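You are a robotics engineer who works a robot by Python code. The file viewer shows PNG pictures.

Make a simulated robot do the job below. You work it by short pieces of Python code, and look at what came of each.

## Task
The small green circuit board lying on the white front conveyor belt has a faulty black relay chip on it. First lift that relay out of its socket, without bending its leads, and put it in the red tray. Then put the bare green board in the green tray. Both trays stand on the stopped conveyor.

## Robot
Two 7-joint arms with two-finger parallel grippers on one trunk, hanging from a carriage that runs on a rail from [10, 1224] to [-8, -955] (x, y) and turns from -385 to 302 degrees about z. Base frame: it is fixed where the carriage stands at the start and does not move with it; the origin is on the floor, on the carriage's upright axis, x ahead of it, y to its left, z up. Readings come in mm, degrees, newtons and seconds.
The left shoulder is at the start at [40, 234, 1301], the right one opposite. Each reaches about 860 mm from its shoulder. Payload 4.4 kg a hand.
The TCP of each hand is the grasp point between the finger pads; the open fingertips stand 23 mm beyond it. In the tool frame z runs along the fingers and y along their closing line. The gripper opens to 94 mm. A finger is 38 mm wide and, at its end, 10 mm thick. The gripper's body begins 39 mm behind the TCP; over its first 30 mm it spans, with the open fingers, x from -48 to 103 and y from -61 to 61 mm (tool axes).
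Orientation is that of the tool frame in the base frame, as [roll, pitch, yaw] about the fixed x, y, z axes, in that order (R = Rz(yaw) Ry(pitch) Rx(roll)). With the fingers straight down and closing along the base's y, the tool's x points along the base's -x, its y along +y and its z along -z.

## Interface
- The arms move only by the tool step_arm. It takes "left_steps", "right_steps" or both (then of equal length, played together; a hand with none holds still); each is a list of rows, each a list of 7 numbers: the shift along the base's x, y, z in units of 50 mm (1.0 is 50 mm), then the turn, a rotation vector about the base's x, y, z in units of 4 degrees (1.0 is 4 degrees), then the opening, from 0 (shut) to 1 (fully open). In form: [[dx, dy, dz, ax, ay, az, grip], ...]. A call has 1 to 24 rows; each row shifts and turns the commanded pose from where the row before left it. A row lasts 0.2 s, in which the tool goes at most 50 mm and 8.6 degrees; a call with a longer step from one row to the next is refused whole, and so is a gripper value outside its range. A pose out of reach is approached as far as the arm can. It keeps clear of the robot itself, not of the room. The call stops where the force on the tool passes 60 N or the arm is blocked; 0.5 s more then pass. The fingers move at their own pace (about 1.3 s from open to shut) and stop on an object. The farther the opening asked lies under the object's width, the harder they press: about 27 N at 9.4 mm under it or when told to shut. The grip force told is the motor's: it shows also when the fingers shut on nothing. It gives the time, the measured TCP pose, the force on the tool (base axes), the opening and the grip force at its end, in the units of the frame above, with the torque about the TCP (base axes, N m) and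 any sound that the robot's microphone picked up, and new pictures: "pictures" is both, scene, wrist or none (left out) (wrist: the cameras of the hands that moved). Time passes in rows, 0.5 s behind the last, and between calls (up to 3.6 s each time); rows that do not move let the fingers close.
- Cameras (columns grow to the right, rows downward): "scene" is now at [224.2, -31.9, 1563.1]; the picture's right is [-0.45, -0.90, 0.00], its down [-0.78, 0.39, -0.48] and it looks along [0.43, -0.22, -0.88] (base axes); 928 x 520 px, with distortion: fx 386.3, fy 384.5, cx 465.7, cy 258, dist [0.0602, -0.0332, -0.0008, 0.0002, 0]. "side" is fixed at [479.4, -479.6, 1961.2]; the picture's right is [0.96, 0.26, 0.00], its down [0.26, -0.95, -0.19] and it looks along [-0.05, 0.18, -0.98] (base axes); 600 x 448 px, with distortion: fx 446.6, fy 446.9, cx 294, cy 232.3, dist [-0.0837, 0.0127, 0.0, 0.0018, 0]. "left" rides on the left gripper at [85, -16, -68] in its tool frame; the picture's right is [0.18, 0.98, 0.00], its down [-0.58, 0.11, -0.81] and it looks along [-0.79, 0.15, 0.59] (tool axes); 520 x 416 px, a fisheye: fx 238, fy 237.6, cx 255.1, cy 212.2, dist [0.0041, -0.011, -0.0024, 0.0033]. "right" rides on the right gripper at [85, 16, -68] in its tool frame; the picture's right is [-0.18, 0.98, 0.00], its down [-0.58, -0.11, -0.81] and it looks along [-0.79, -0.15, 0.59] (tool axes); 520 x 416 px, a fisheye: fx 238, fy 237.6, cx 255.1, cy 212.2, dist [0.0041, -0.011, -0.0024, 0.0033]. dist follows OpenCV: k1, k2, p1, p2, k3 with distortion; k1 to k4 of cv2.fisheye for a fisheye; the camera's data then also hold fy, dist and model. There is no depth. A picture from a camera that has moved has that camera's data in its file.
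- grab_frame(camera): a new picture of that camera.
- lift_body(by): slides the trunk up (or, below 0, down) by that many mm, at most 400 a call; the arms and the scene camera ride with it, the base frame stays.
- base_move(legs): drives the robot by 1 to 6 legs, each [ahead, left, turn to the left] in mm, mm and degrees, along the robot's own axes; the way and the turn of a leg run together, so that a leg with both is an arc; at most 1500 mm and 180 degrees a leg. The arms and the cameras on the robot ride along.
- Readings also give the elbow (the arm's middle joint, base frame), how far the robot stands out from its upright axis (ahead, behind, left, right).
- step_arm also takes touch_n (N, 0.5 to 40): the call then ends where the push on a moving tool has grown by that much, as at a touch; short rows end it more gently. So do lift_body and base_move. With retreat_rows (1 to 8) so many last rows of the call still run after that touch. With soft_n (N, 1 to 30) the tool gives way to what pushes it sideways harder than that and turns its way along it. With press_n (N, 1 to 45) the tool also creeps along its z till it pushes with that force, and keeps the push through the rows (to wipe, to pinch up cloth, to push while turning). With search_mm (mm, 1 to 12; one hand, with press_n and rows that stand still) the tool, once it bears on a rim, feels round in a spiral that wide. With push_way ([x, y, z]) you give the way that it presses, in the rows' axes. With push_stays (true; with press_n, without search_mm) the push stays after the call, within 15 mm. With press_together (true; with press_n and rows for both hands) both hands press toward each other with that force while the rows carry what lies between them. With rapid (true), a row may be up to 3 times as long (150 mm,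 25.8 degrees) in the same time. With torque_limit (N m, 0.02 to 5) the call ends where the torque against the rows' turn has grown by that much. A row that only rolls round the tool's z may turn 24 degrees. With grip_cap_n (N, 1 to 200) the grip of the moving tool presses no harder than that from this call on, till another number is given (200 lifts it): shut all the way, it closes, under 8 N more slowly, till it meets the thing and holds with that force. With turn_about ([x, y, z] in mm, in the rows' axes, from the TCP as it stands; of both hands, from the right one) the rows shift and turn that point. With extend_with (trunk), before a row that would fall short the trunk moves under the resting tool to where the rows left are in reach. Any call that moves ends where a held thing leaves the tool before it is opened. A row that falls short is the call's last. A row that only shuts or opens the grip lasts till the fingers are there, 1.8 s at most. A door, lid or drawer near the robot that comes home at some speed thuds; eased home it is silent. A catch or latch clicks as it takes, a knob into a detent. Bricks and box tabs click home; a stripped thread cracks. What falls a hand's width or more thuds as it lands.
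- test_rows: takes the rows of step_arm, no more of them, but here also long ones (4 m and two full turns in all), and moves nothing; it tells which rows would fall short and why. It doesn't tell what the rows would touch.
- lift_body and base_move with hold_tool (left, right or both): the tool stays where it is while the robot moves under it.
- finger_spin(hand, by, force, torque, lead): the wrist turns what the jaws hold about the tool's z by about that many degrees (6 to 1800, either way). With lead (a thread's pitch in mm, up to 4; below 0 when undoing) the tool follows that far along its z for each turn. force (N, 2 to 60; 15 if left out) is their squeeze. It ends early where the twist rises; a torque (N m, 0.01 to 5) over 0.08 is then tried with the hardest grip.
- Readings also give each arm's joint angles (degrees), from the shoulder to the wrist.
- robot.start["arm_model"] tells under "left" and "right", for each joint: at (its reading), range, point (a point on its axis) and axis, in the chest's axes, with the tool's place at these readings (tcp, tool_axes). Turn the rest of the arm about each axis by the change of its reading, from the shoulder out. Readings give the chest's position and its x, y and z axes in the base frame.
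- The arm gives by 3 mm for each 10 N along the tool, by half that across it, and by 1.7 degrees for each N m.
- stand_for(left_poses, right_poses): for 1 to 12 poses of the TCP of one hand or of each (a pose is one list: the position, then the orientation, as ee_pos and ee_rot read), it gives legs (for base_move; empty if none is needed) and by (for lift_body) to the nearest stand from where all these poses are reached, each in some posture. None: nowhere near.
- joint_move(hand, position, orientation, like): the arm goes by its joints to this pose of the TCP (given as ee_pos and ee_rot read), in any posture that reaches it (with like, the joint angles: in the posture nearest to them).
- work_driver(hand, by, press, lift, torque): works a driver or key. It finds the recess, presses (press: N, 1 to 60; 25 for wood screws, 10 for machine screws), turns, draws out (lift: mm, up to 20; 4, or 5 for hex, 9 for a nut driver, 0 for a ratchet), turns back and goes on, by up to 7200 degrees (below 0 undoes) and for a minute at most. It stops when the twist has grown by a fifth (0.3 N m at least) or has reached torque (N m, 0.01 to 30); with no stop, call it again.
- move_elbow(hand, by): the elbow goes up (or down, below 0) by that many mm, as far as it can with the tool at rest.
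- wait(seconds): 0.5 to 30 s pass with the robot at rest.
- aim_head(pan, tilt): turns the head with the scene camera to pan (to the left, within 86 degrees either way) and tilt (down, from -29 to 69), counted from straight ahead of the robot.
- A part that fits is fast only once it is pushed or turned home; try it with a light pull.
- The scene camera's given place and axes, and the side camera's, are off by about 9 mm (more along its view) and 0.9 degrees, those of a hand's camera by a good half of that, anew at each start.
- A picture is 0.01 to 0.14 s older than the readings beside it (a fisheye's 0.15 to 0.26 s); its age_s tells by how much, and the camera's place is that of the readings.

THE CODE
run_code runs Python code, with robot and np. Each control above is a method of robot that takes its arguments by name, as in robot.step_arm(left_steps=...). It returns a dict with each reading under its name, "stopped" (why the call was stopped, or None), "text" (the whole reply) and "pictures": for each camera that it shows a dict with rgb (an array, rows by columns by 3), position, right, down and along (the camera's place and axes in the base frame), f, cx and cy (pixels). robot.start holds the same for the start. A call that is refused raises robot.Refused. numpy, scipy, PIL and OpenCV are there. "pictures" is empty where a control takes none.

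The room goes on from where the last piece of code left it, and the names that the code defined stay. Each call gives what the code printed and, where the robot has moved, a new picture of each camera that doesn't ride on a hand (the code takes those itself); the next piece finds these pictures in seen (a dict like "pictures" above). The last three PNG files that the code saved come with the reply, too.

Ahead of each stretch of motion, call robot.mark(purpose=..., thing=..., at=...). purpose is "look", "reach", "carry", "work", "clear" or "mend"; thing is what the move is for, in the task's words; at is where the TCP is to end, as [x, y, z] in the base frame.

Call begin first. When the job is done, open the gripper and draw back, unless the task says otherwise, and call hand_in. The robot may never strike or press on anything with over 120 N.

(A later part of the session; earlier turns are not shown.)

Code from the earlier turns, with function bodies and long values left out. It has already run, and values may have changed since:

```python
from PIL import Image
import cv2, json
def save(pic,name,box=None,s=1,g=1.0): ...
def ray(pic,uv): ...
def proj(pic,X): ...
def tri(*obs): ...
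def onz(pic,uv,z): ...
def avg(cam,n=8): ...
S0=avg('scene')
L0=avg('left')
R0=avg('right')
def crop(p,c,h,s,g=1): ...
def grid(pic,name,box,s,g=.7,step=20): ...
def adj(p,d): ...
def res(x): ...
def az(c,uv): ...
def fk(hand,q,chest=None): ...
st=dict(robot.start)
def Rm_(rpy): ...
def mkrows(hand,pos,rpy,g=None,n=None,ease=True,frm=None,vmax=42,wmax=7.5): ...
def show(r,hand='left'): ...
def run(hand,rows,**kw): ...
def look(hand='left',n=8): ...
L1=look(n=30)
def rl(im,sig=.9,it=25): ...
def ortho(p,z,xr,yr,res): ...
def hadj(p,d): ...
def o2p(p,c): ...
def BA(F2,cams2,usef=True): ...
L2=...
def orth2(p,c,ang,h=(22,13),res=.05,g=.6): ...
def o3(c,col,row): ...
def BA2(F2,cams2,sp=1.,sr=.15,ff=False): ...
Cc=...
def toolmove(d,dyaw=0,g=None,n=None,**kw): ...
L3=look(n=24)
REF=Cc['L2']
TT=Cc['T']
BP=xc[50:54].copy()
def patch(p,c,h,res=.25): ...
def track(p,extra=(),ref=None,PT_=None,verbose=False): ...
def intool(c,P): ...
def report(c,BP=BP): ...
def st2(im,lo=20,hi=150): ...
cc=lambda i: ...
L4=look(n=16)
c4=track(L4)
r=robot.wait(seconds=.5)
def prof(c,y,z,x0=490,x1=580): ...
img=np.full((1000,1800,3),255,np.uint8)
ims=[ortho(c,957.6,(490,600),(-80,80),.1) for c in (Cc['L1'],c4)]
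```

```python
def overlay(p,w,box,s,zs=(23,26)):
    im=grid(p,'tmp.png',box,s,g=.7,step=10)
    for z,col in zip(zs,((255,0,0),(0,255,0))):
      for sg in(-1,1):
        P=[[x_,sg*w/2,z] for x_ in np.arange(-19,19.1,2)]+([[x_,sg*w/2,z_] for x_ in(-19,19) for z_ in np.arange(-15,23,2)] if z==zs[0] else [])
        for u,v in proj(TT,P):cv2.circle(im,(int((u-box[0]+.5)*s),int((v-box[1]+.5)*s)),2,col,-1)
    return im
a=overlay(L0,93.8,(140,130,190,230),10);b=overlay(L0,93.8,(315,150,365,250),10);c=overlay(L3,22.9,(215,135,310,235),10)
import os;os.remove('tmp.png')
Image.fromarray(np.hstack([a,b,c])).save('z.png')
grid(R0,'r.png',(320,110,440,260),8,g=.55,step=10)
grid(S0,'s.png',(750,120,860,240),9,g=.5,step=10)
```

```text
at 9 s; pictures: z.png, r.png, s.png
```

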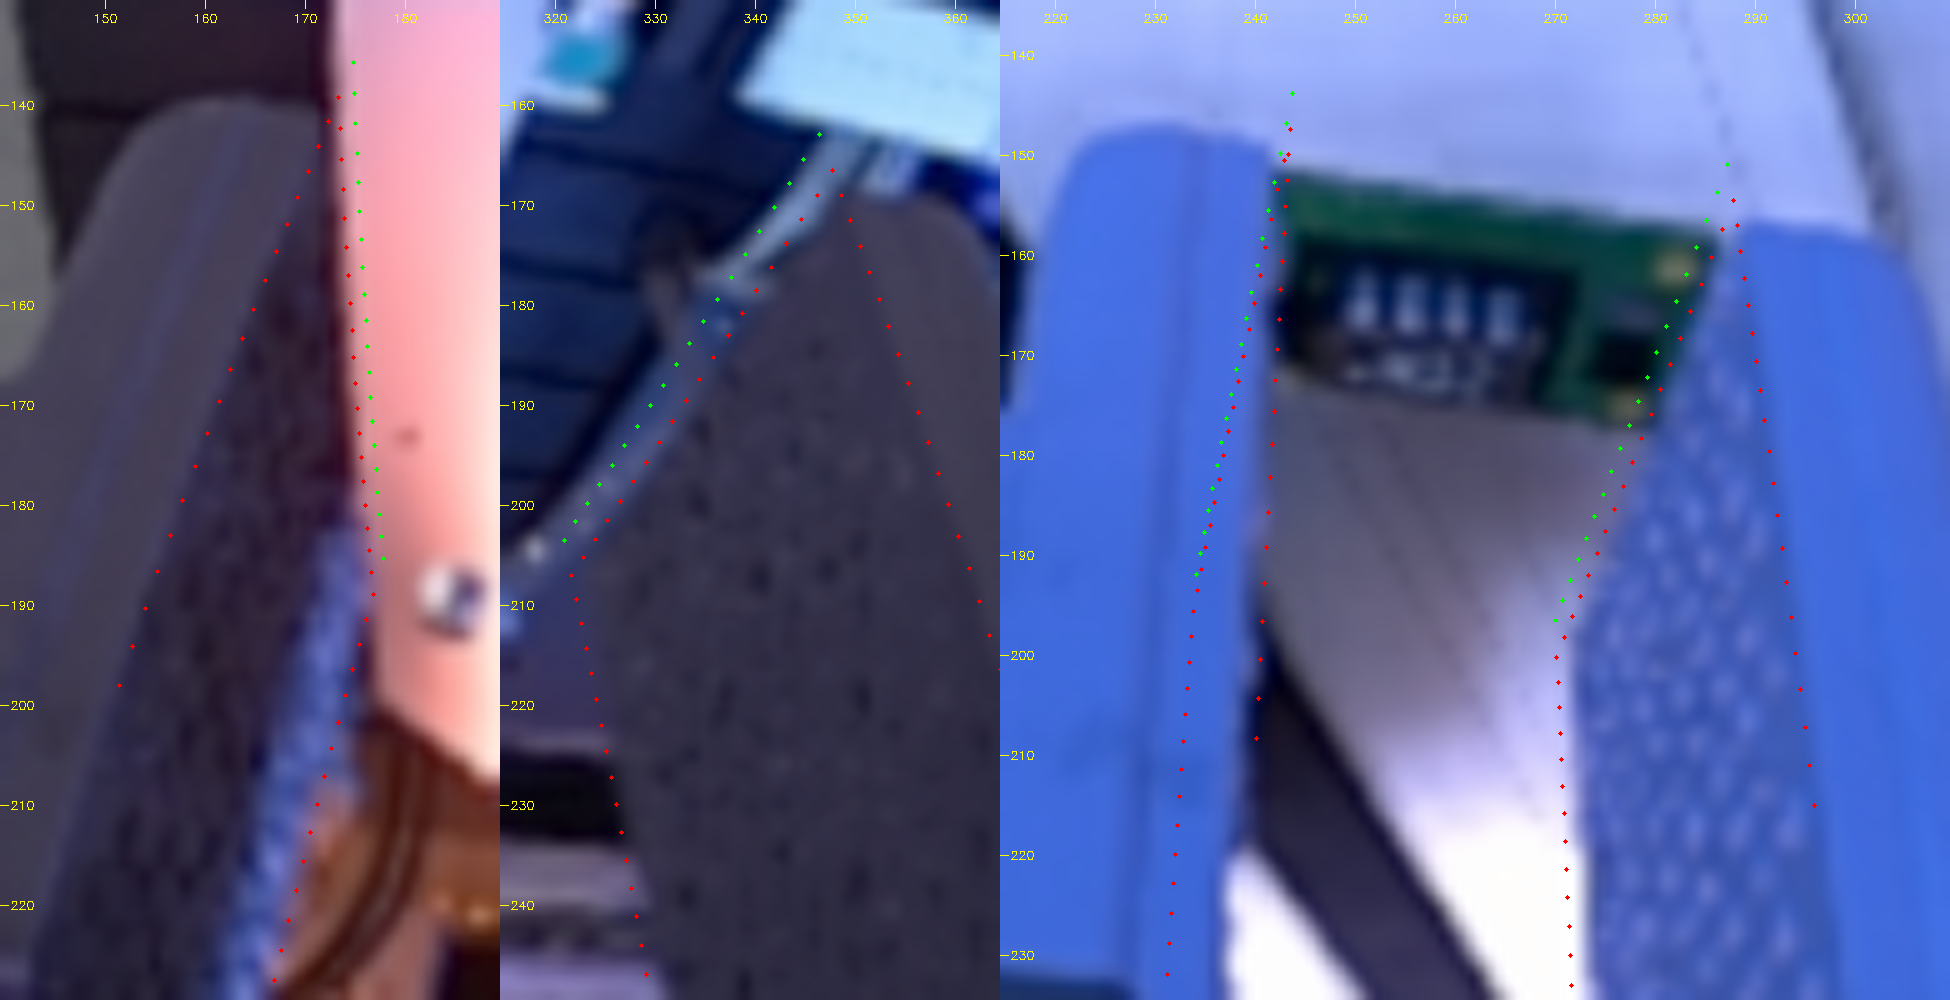

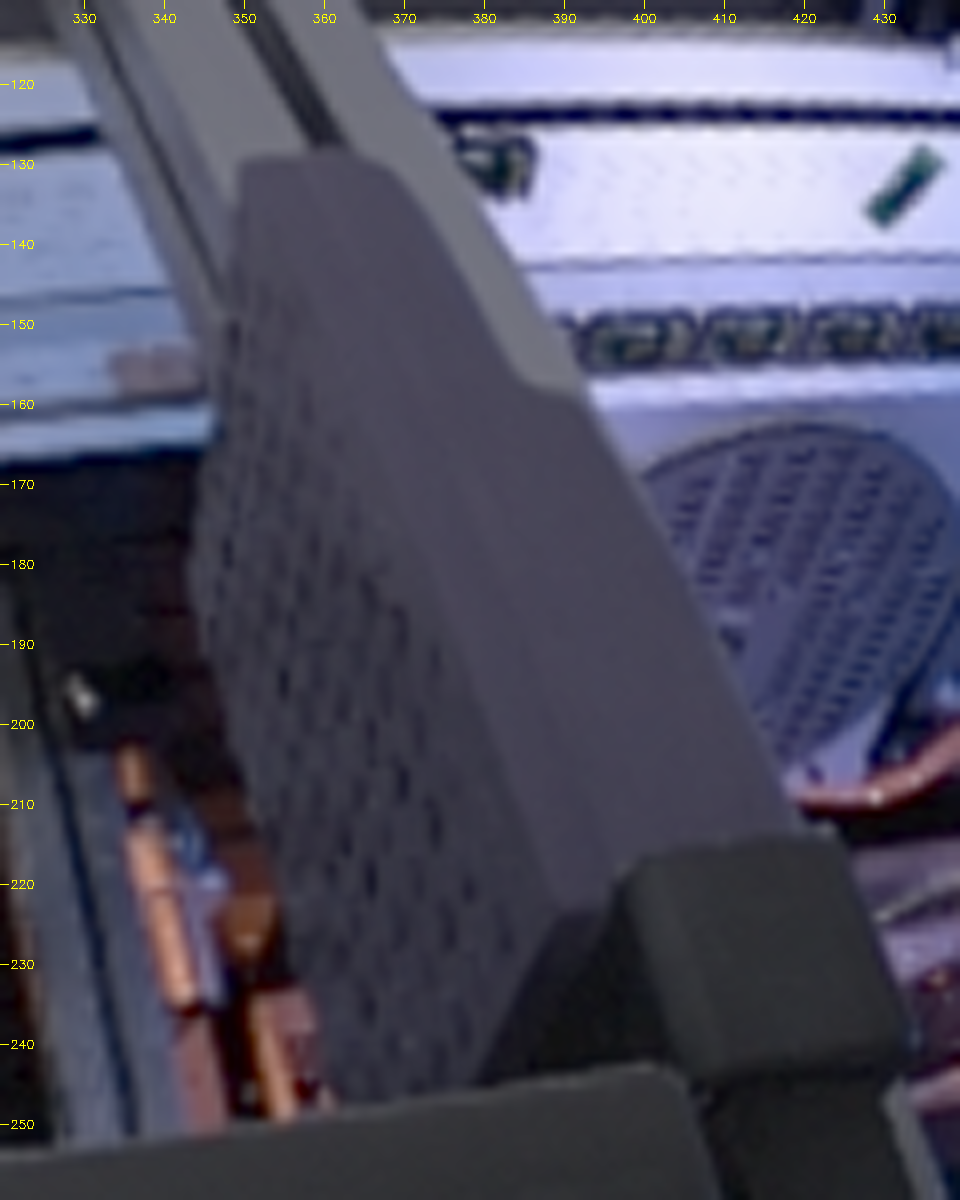

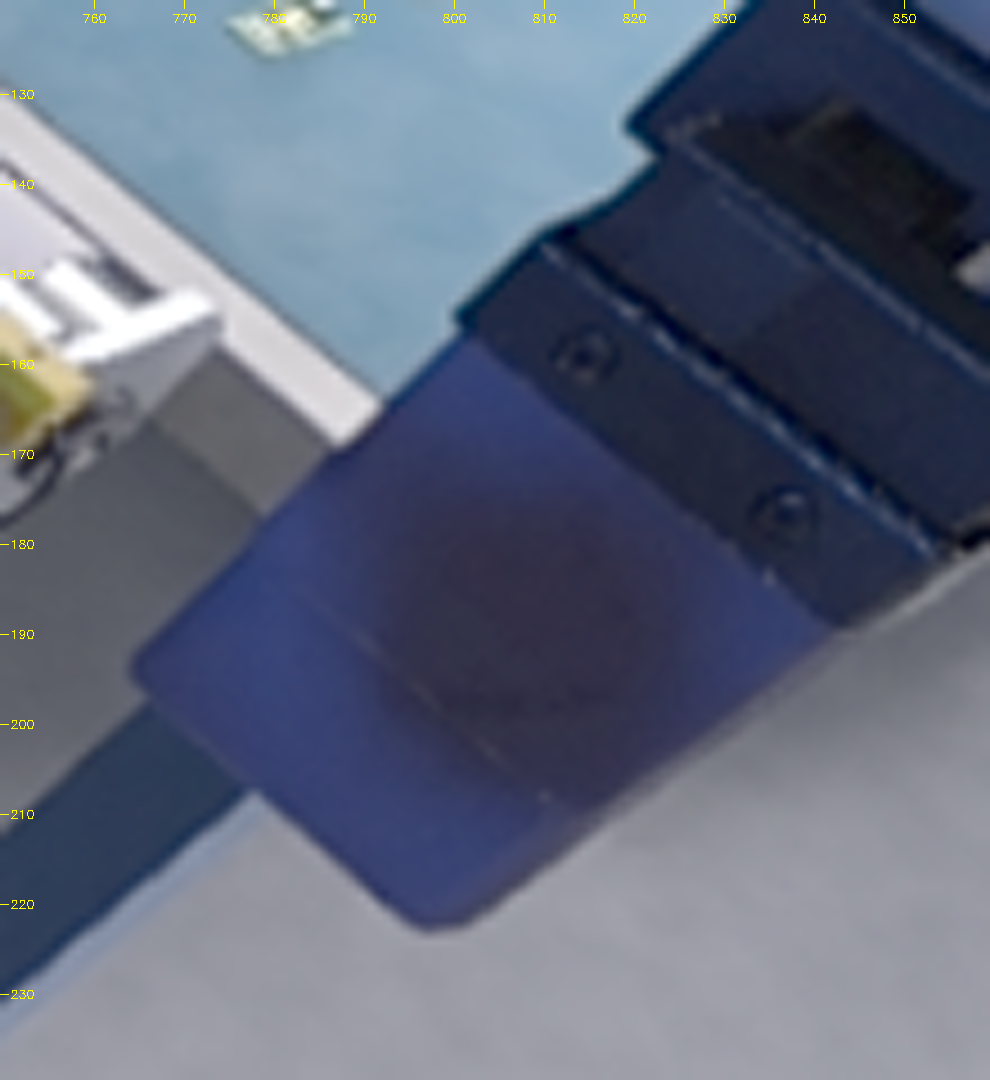

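```python
def gi(p,box,s,g):
    im=grid(p,'tmp.png',box,s,g=g,step=10);os.remove('tmp.png');return im
Image.fromarray(np.vstack([np.hstack([gi(L4,(110,35,170,95),12,.4),gi(L2,(120,25,180,85),12,.4)]),np.hstack([gi(L1,(325,50,385,110),12,.4),gi(L1,(325,110,385,170),12,1)])])).save('z.png')
Image.fromarray(np.hstack([gi(L4,(210,0,290,70),10,1.5),gi(L2,(210,0,290,70),10,1.5)])).save('l.png')
img=np.full((800,1600,3),255,np.uint8)
for j,y in enumerate((-5,35)):
  for c,col in((Cc['L1'],(255,0,0)),(REF,(0,0,255)),(c4,(0,0,0))):
    pr=ortho(c,957.6,(495,515),(y-10,y+10),.05).mean(2).mean(1);pts=np.stack([np.arange(len(pr))*4,400*(j+1)-np.minimum(pr,48)*8],1).astype(np.int32);cv2.polylines(img,[pts],False,col,1)
for x_ in range(495,515,1):cv2.line(img,((x_-495)*80,0),((x_-495)*80,1000),(200,200,200),1);cv2.putText(img,str(x_),((x_-495)*80,395),0,.5,(0,0,0),1)
Image.fromarray(img).save('s.png')
```

```text
at 9 s; pictures: z.png, l.png, s.png
```

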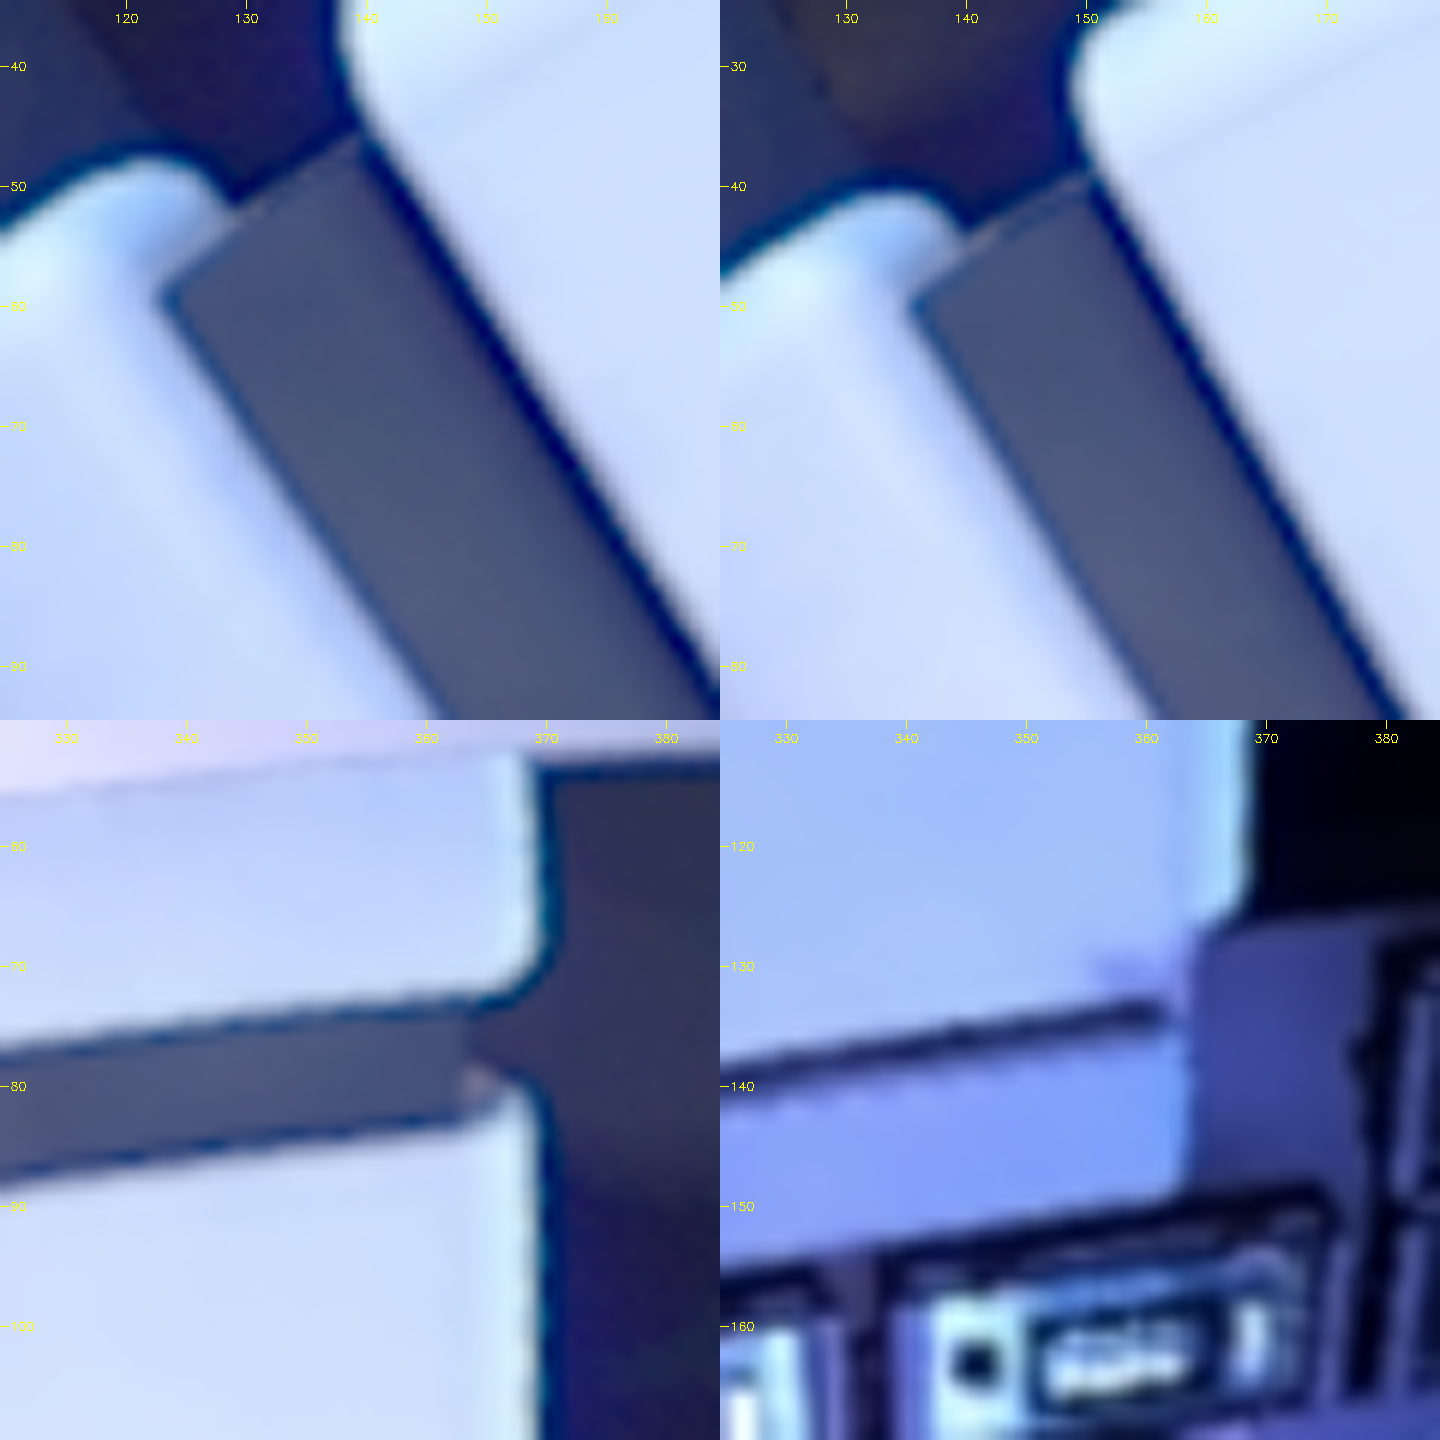

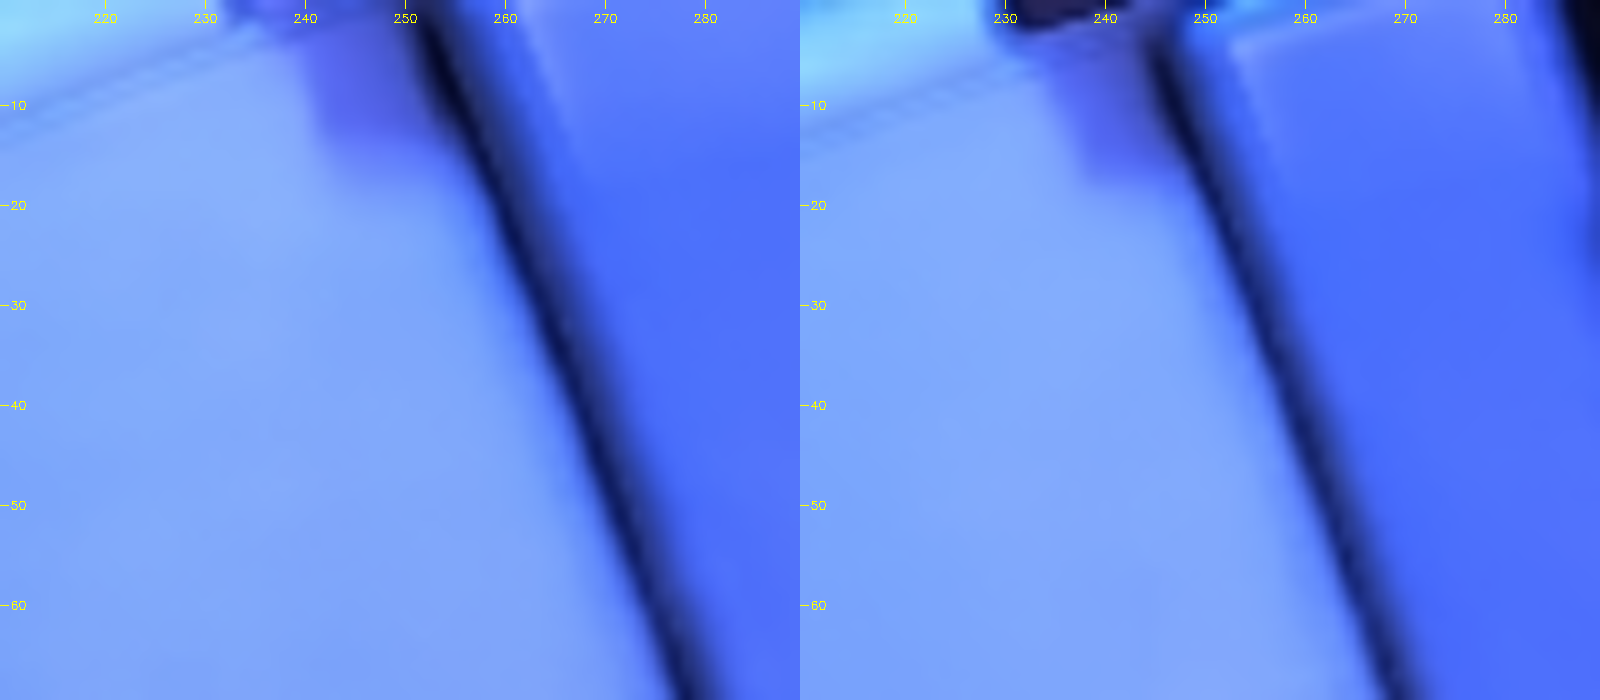

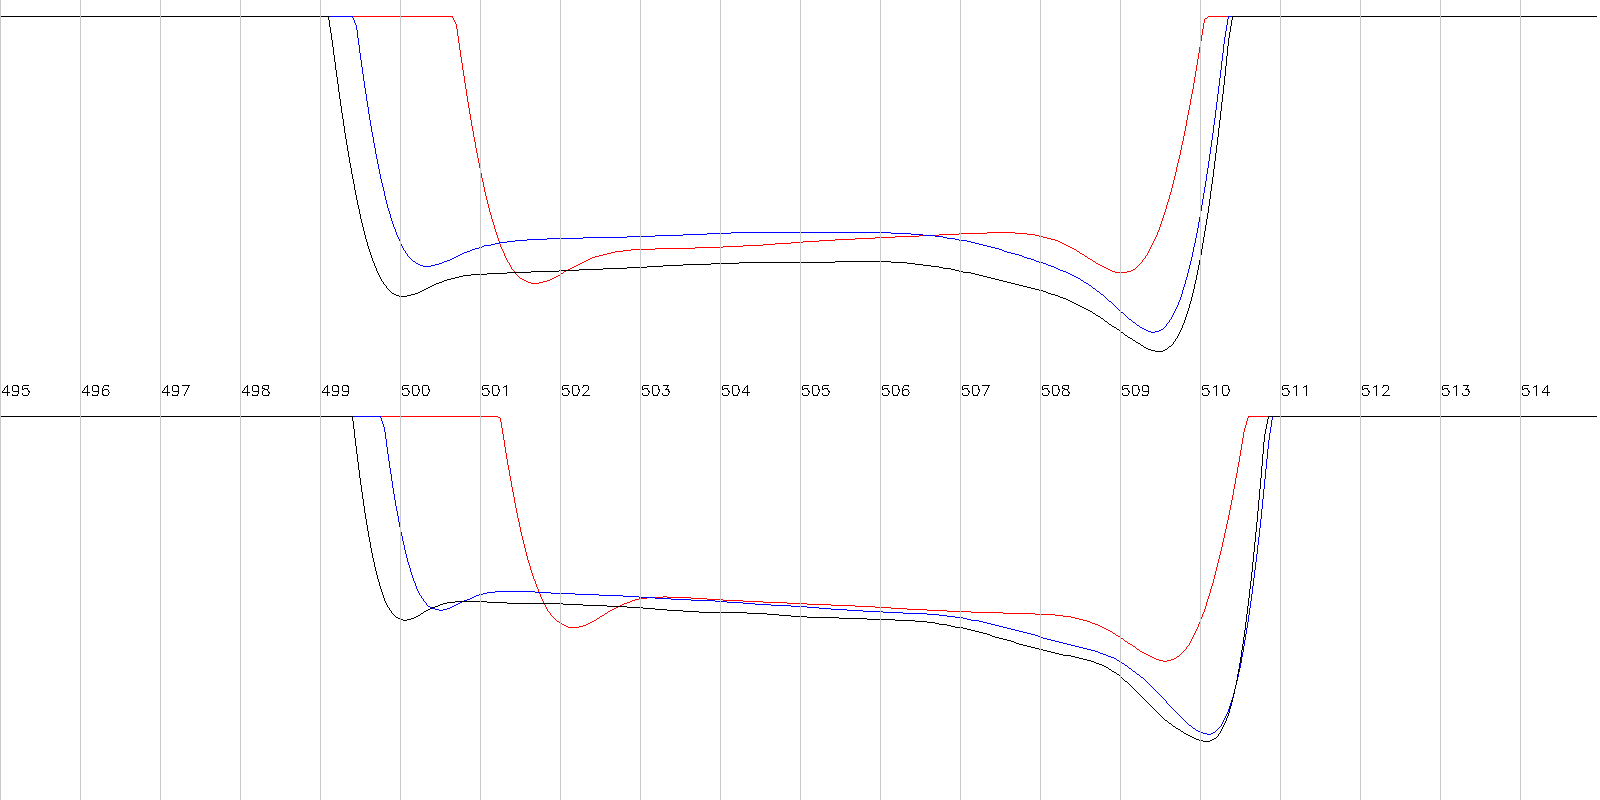

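```python
S4=avg('scene',24);R4=avg('right',24)
def toworld(c,P):
    B=np.array([c[k] for k in('right','down','along')]);Tt=np.array([TT[k] for k in('right','down','along')])
    return (np.atleast_2d(P)-TT['position'])@Tt.T@B+c['position']
ims=[]
for p,p0,cn,uvb in((S4,S0,'S',(392.9,293.1)),(R4,R0,'R',(432.5,132.9))):
    off=np.array(uvb)-proj(Cc[cn],BP[:3]-[0,0,.7])[0];print(off)
    box=(int(uvb[0])-25,int(uvb[1])-20,int(uvb[0])+25,int(uvb[1])+20);s=18
    a=gi(p,box,s,.7);b=a.copy()
    for dz,col in((0,(255,0,0)),(3,(0,255,0))):
        for sg in(-1,1):
            P=np.array([[-18.1,sg*y_,23] for y_ in(12.2,15,18,21)]+[[-18.1,sg*12.2,z_] for z_ in(18,13,8)]+[[x_,sg*12.2,23] for x_ in(-9,0,9,18)],float)
            P=TT['position']+(P-TT['position'])*(1+dz/94)
            for u,v in proj(Cc[cn],toworld(c4,P))+off:cv2.circle(b,(int((u-box[0]+.5)*s),int((v-box[1]+.5)*s)),3,col,-1)
    ims.append(np.hstack([a,b]))
Image.fromarray(np.vstack(ims)).save('z.png')
for p,p0,bx in((S4,S0,(520,170,680,260)),(R4,R0,(230,100,390,170))):
    f=lambda q:q['rgb'].mean(2)[bx[1]:bx[3],bx[0]:bx[2]].astype(np.float32)
    print(cv2.findTransformECC(f(p0),f(p),np.eye(2,3,dtype=np.float32),cv2.MOTION_TRANSLATION))
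```

```text
[ 0.16986471 -0.20086645]
[ 0.31952345 -0.22787643]
(0.8949743930232492, array([[ 1.       ,  0.       , -0.2734208],
       [ 0.       ,  1.       ,  0.4431748]], dtype=float32))
(0.940026968318012, array([[ 1.        ,  0.        , -0.26847044],
       [ 0.        ,  1.        , -0.1715545 ]], dtype=float32))
at 9 s; pictures: z.png
```

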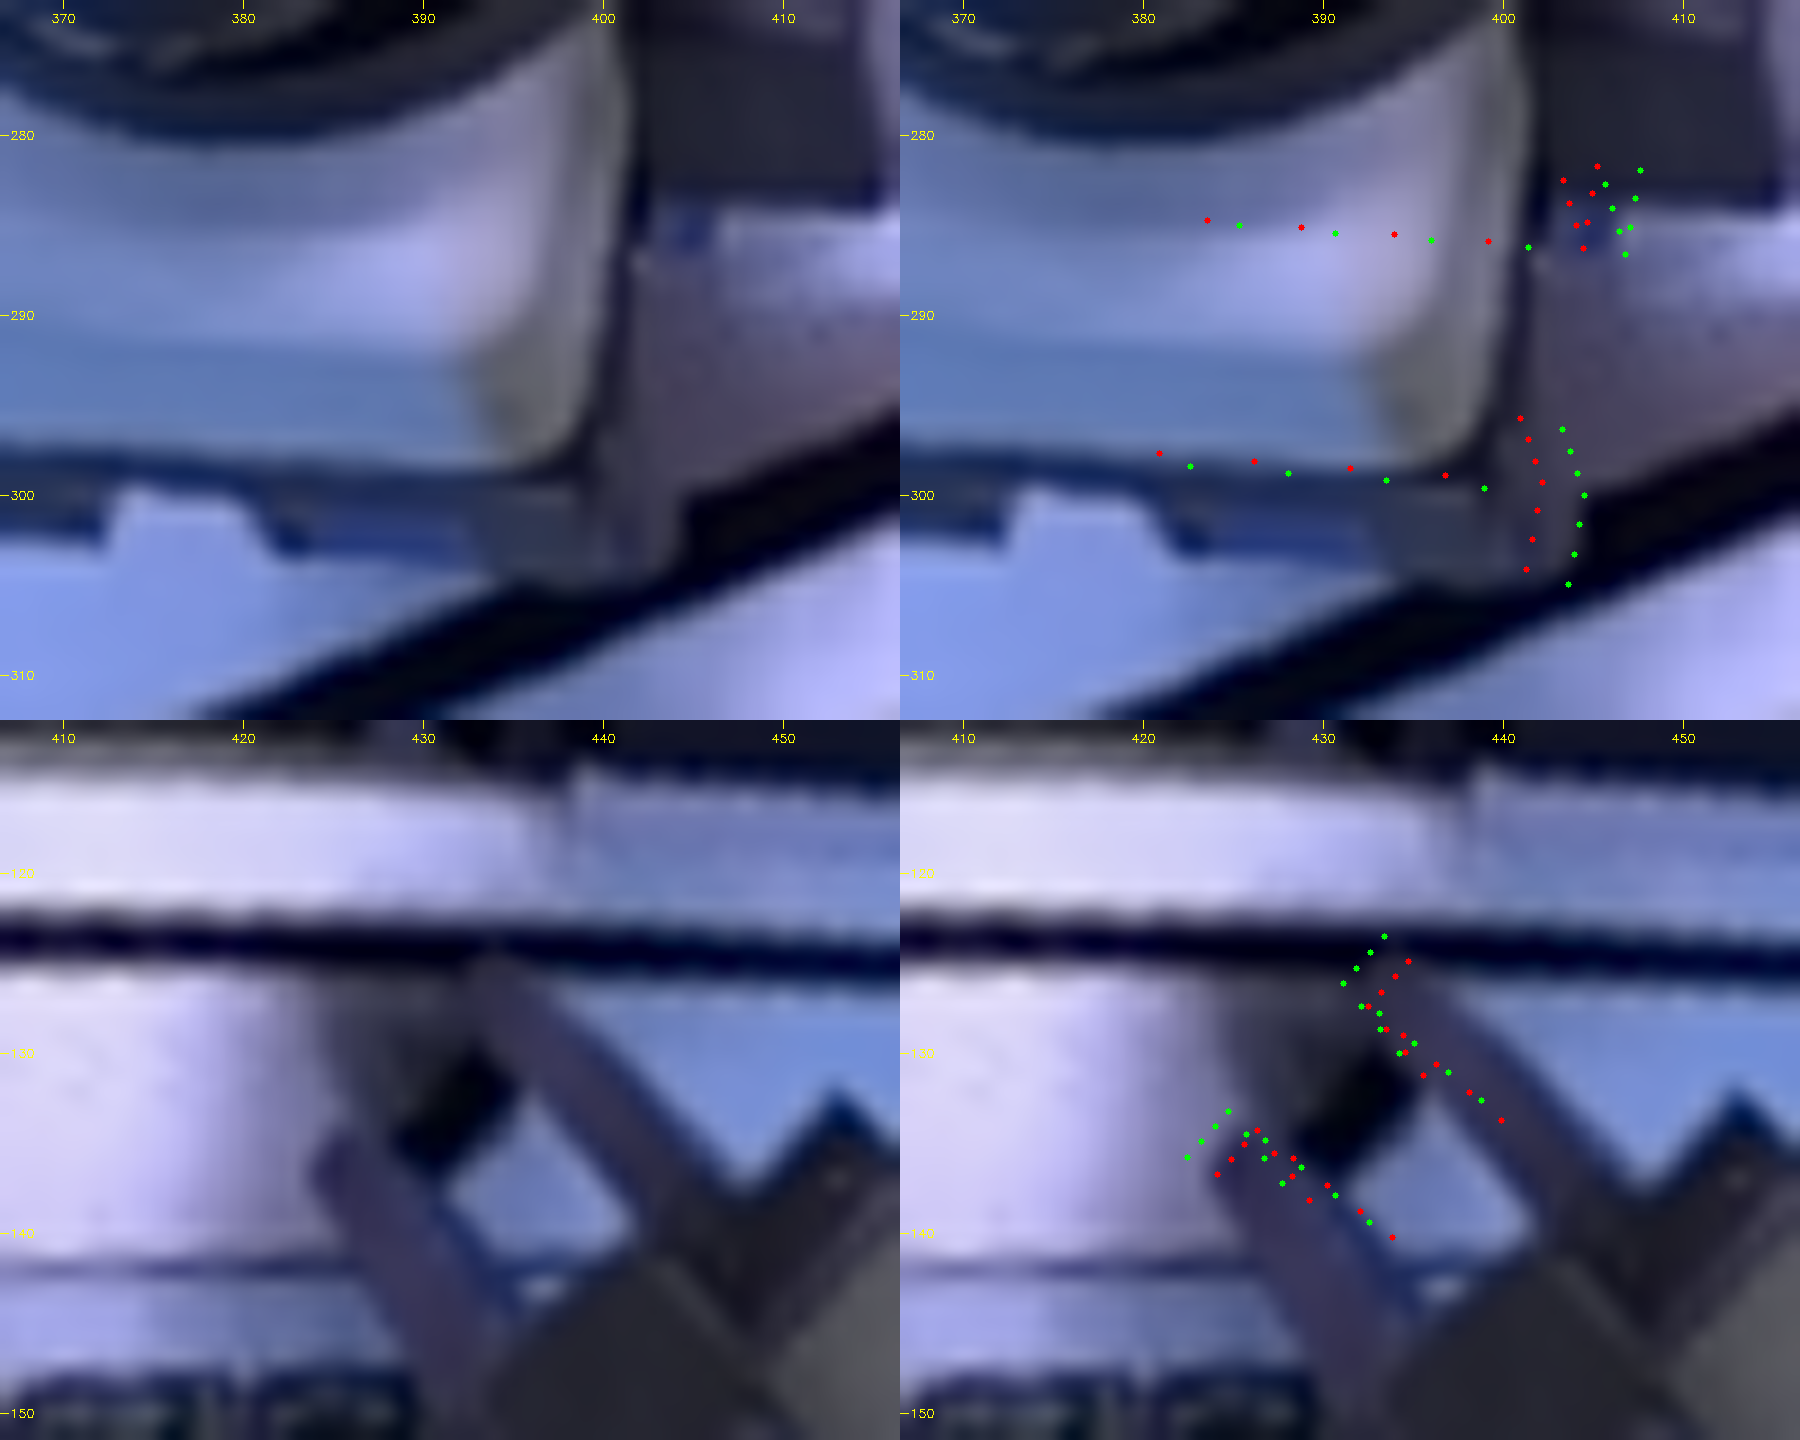

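```python
r=run('left',[[0,0,1.0/50,0,0,0,.24]])
L5=look(n=10);c5=track(L5);report(c5);print(L5['position'])
```

```text
stopped: None t 9.4
{'left_ee_pos': [528.3, -43.2, 990.3], 'left_ee_rot': [-180.0, -0.2, 59.0], 'left_wrist_force': [0.0, -0.6, -0.1], 'left_torque': [-0.01, -0.03, 0.01], 'left_opening': 22.9, 'left_grip_force': 0.0, 'left_joint angles': [76.7, 7.6, -95.6, 78.7, 78.4, -80.5, -48.3], 'left_elbow': [406.0, 252.2, 1212.9], "left joints allow a turn about the tool's z of": [120.0, -250.0], 'robot x, y, heading': [-0.7, 1.4, -0.0], 'chest position': [-0.1, 0.4, 1301.2]}
track n 19 rms 0.17 d [ 1.85  0.4  -0.95  0.2  -0.1  -0.38]
board in tool [ 0.48 -0.07 26.96] axis [ 0.81 57.3  -0.22] up [  0.29  -0.22 -57.3 ]
[ 559.7   37.9 1058.1]
at 9 s; pictures: scene, side
```

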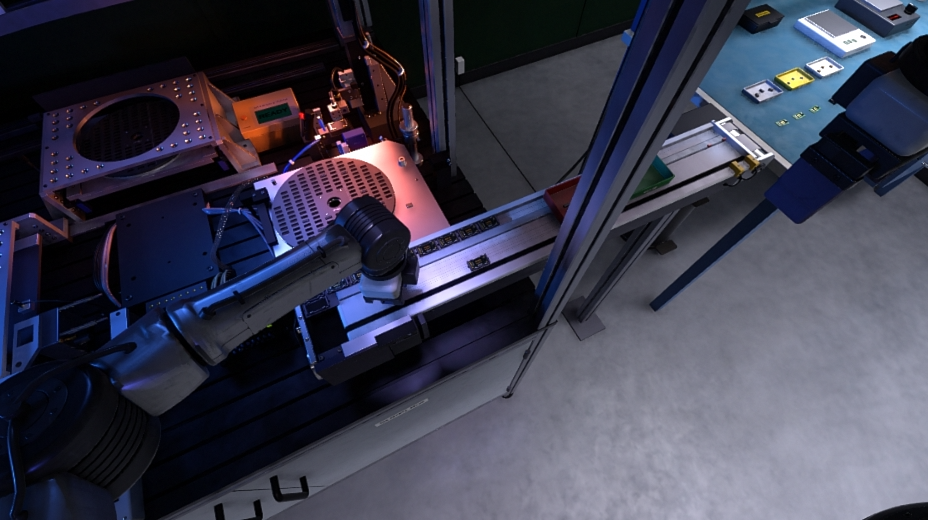

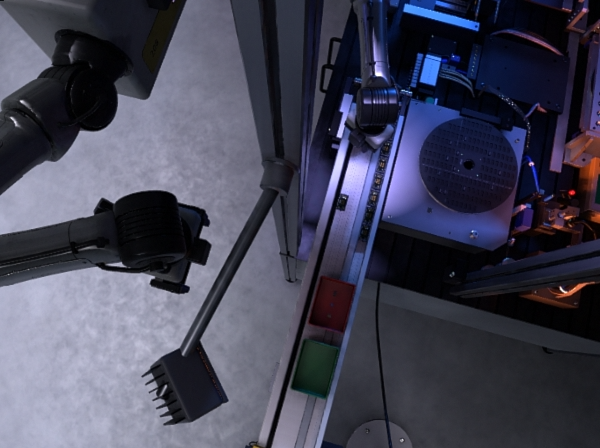

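```python
r=run('left',[[0,0,1.0/50,0,0,0,.24]])
L5=look(n=10);c5=track(L5);report(c5);print(L5['position'])
```

```text
stopped: None t 10.0
{'left_ee_pos': [530.1, -41.9, 989.8], 'left_ee_rot': [-180.0, -0.2, 59.0], 'left_wrist_force': [0.4, 0.3, -0.2], 'left_torque': [0.02, 0.01, 0.01], 'left_opening': 22.9, 'left_grip_force': 0.1, 'left_joint angles': [76.8, 7.7, -95.6, 78.6, 78.5, -80.5, -48.5], 'left_elbow': [405.4, 255.5, 1213.8], "left joints allow a turn about the tool's z of": [120.0, -250.0], 'robot x, y, heading': [-0.7, 1.4, -0.0], 'chest position': [-0.0, 0.4, 1301.2]}
track n 19 rms 0.17 d [-0.35 -0.21 -0.94  0.13 -0.17 -0.37]
board in tool [ 0.5  -0.07 27.99] axis [ 0.82 57.3  -0.2 ] up [  0.27  -0.22 -57.3 ]
[ 561.9   38.5 1059.1]
at 10 s; pictures: scene, side
```

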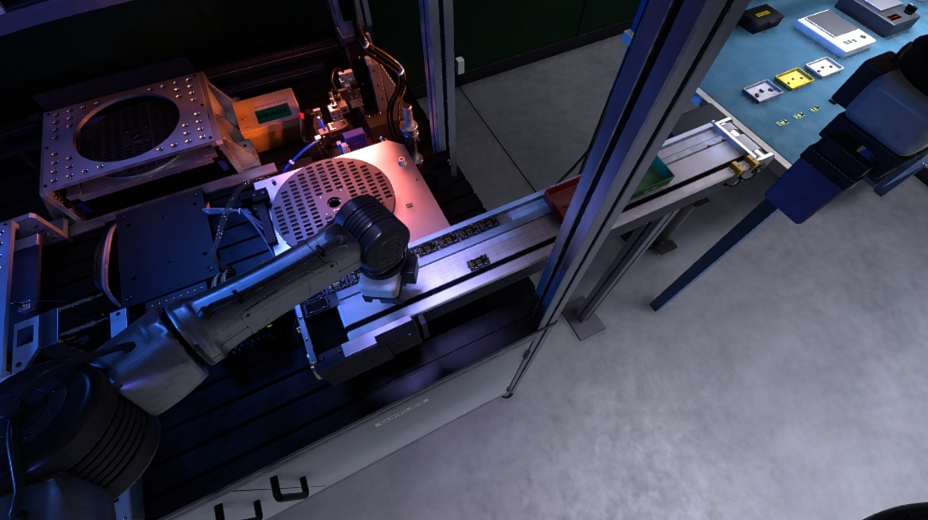

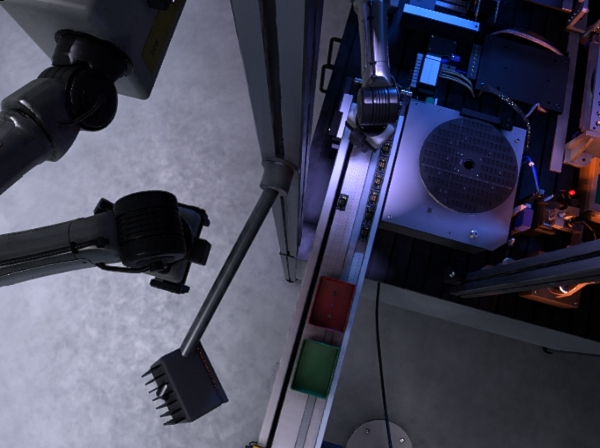

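```python
r=run('left',[[0,0,0,0,0,0,0]],grip_cap_n=5)
L6=look(n=12);c6=track(L6);report(c6)
Image.fromarray(np.hstack([gi(L5,(225,140,300,205),12,.6),gi(L6,(225,140,300,205),12,.6)])).save('z.png')
```

```text
stopped: None t 11.2
{'left_ee_pos': [529.3, -43.6, 991.2], 'left_ee_rot': [-180.0, -0.2, 59.0], 'left_wrist_force': [-0.4, 0.1, 0.1], 'left_mean force': [-0.07, -0.1, 0.09], 'left_torque': [0.0, 0.02, -0.02], 'left_opening': 11.8, 'left_grip_force': 4.6, 'left_joint angles': [76.8, 7.6, -95.5, 78.5, 78.4, -80.6, -48.4], 'left_elbow': [405.4, 255.5, 1213.8], "left joints allow a turn about the tool's z of": [120.0, -250.0], 'robot x, y, heading': [-0.7, 1.4, -0.0], 'chest position': [-0.1, 0.3, 1301.2]}
track n 19 rms 0.17 d [ 2.24  1.13 -0.63  0.2  -0.1  -0.39]
board in tool [-0.43 -1.   29.06] axis [ 0.83 57.3  -0.22] up [  0.3   -0.23 -57.3 ]
at 11 s; pictures: scene, side, z.png
```

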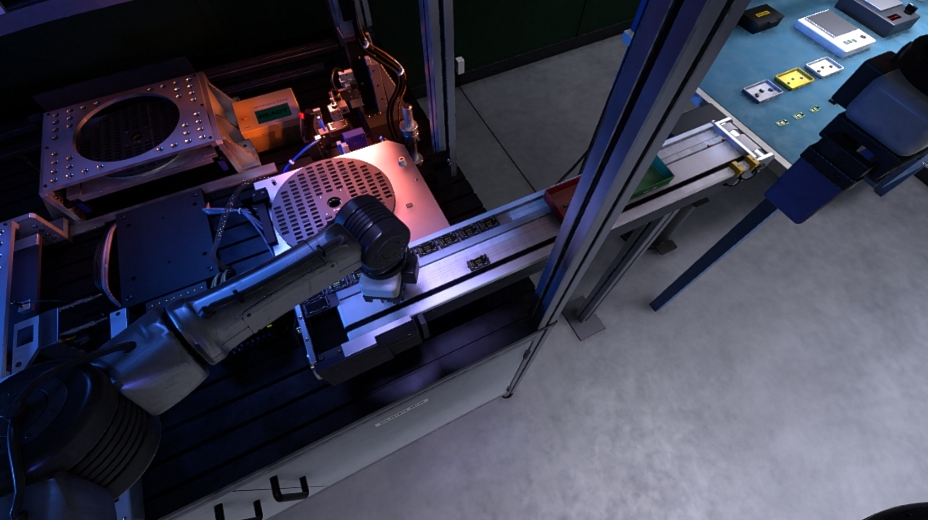

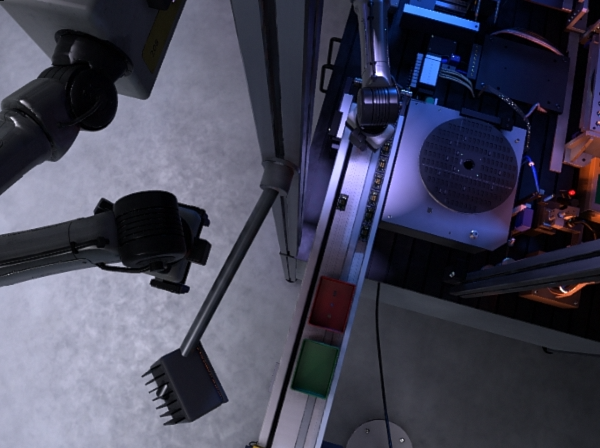

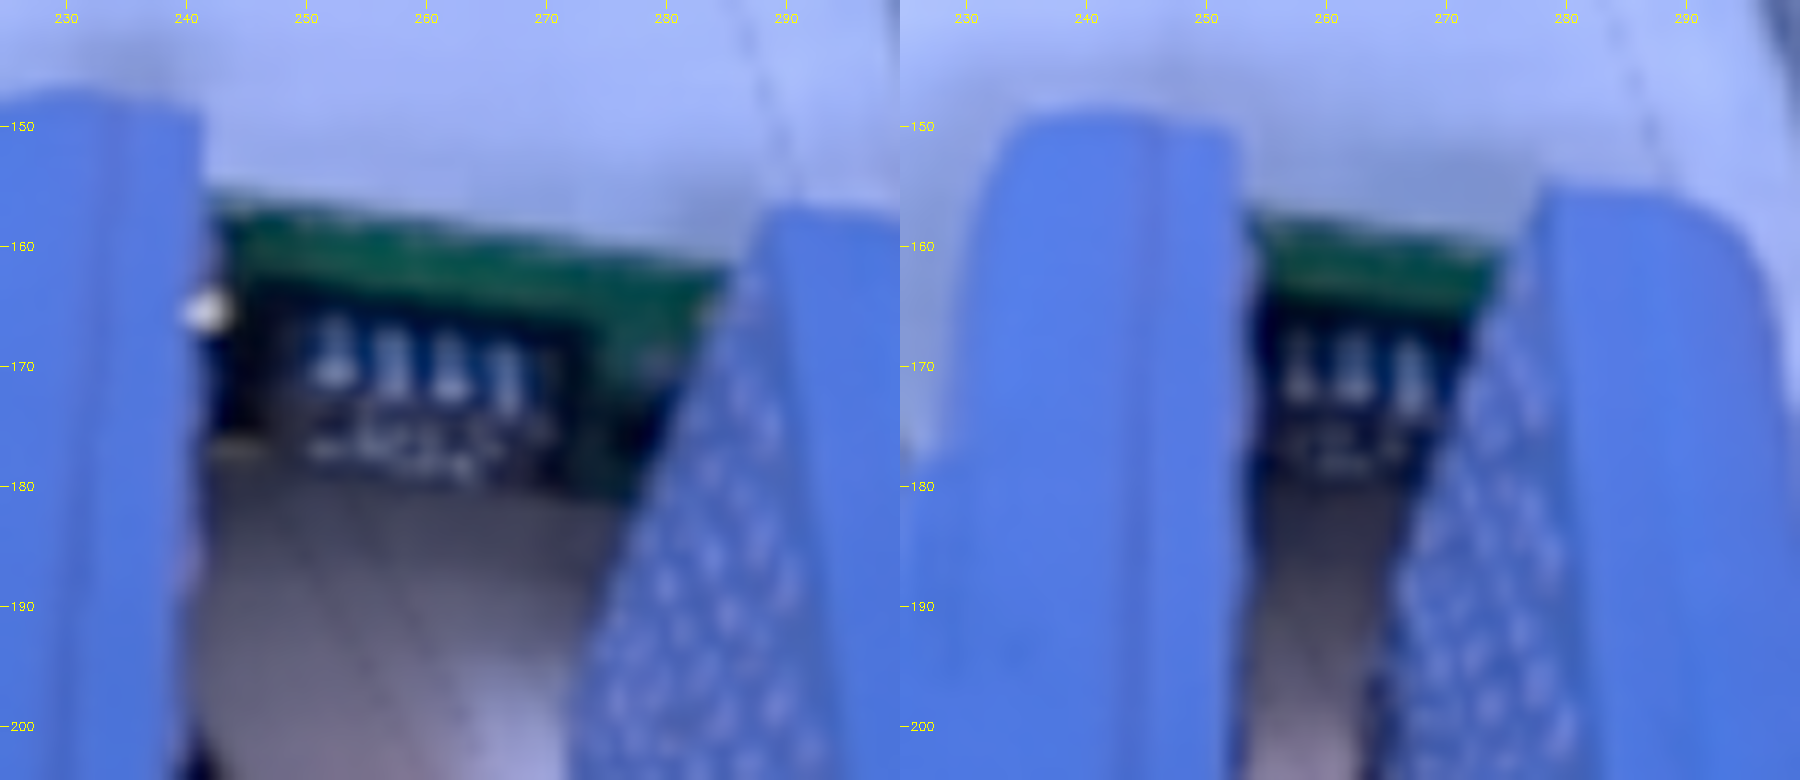

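```python
robot.mark(purpose='work',thing='black relay chip',at=[529.5,-42.5,1002])
r=run('left',[[0,0,d/50,0,0,0,0] for d in(.8,1.2,1.5,2,2.5,3)])
L7=look(n=12);c7=track(L7);report(c7)
Image.fromarray(np.hstack([gi(L6,(215,125,305,205),10,.6),gi(L7,(215,125,305,205),10,.6)])).save('z.png')
```

```text
stopped: None t 12.6
{'left_ee_pos': [530.9, -43.7, 999.5], 'left_ee_rot': [-180.0, -0.2, 59.0], 'left_wrist_force': [0.0, 0.1, 0.1], 'left_torque': [-0.02, -0.01, 0.01], 'left_opening': 11.8, 'left_grip_force': 4.6, 'left_joint angles': [77.6, 7.7, -94.9, 79.1, 79.0, -81.4, -48.3], 'left_elbow': [406.5, 257.3, 1217.1], "left joints allow a turn about the tool's z of": [120.0, -240.0], 'robot x, y, heading': [-0.7, 1.4, -0.0], 'chest position': [-0.0, 0.4, 1301.2]}
track n 19 rms 0.11 d [ 0.94 -0.12 -3.14  0.11 -0.04 -0.41]
board in tool [ 0.21 -1.21 37.08] axis [ 0.82 57.3  -0.19] up [  0.29  -0.19 -57.3 ]
at 13 s; pictures: scene, side, z.png
```

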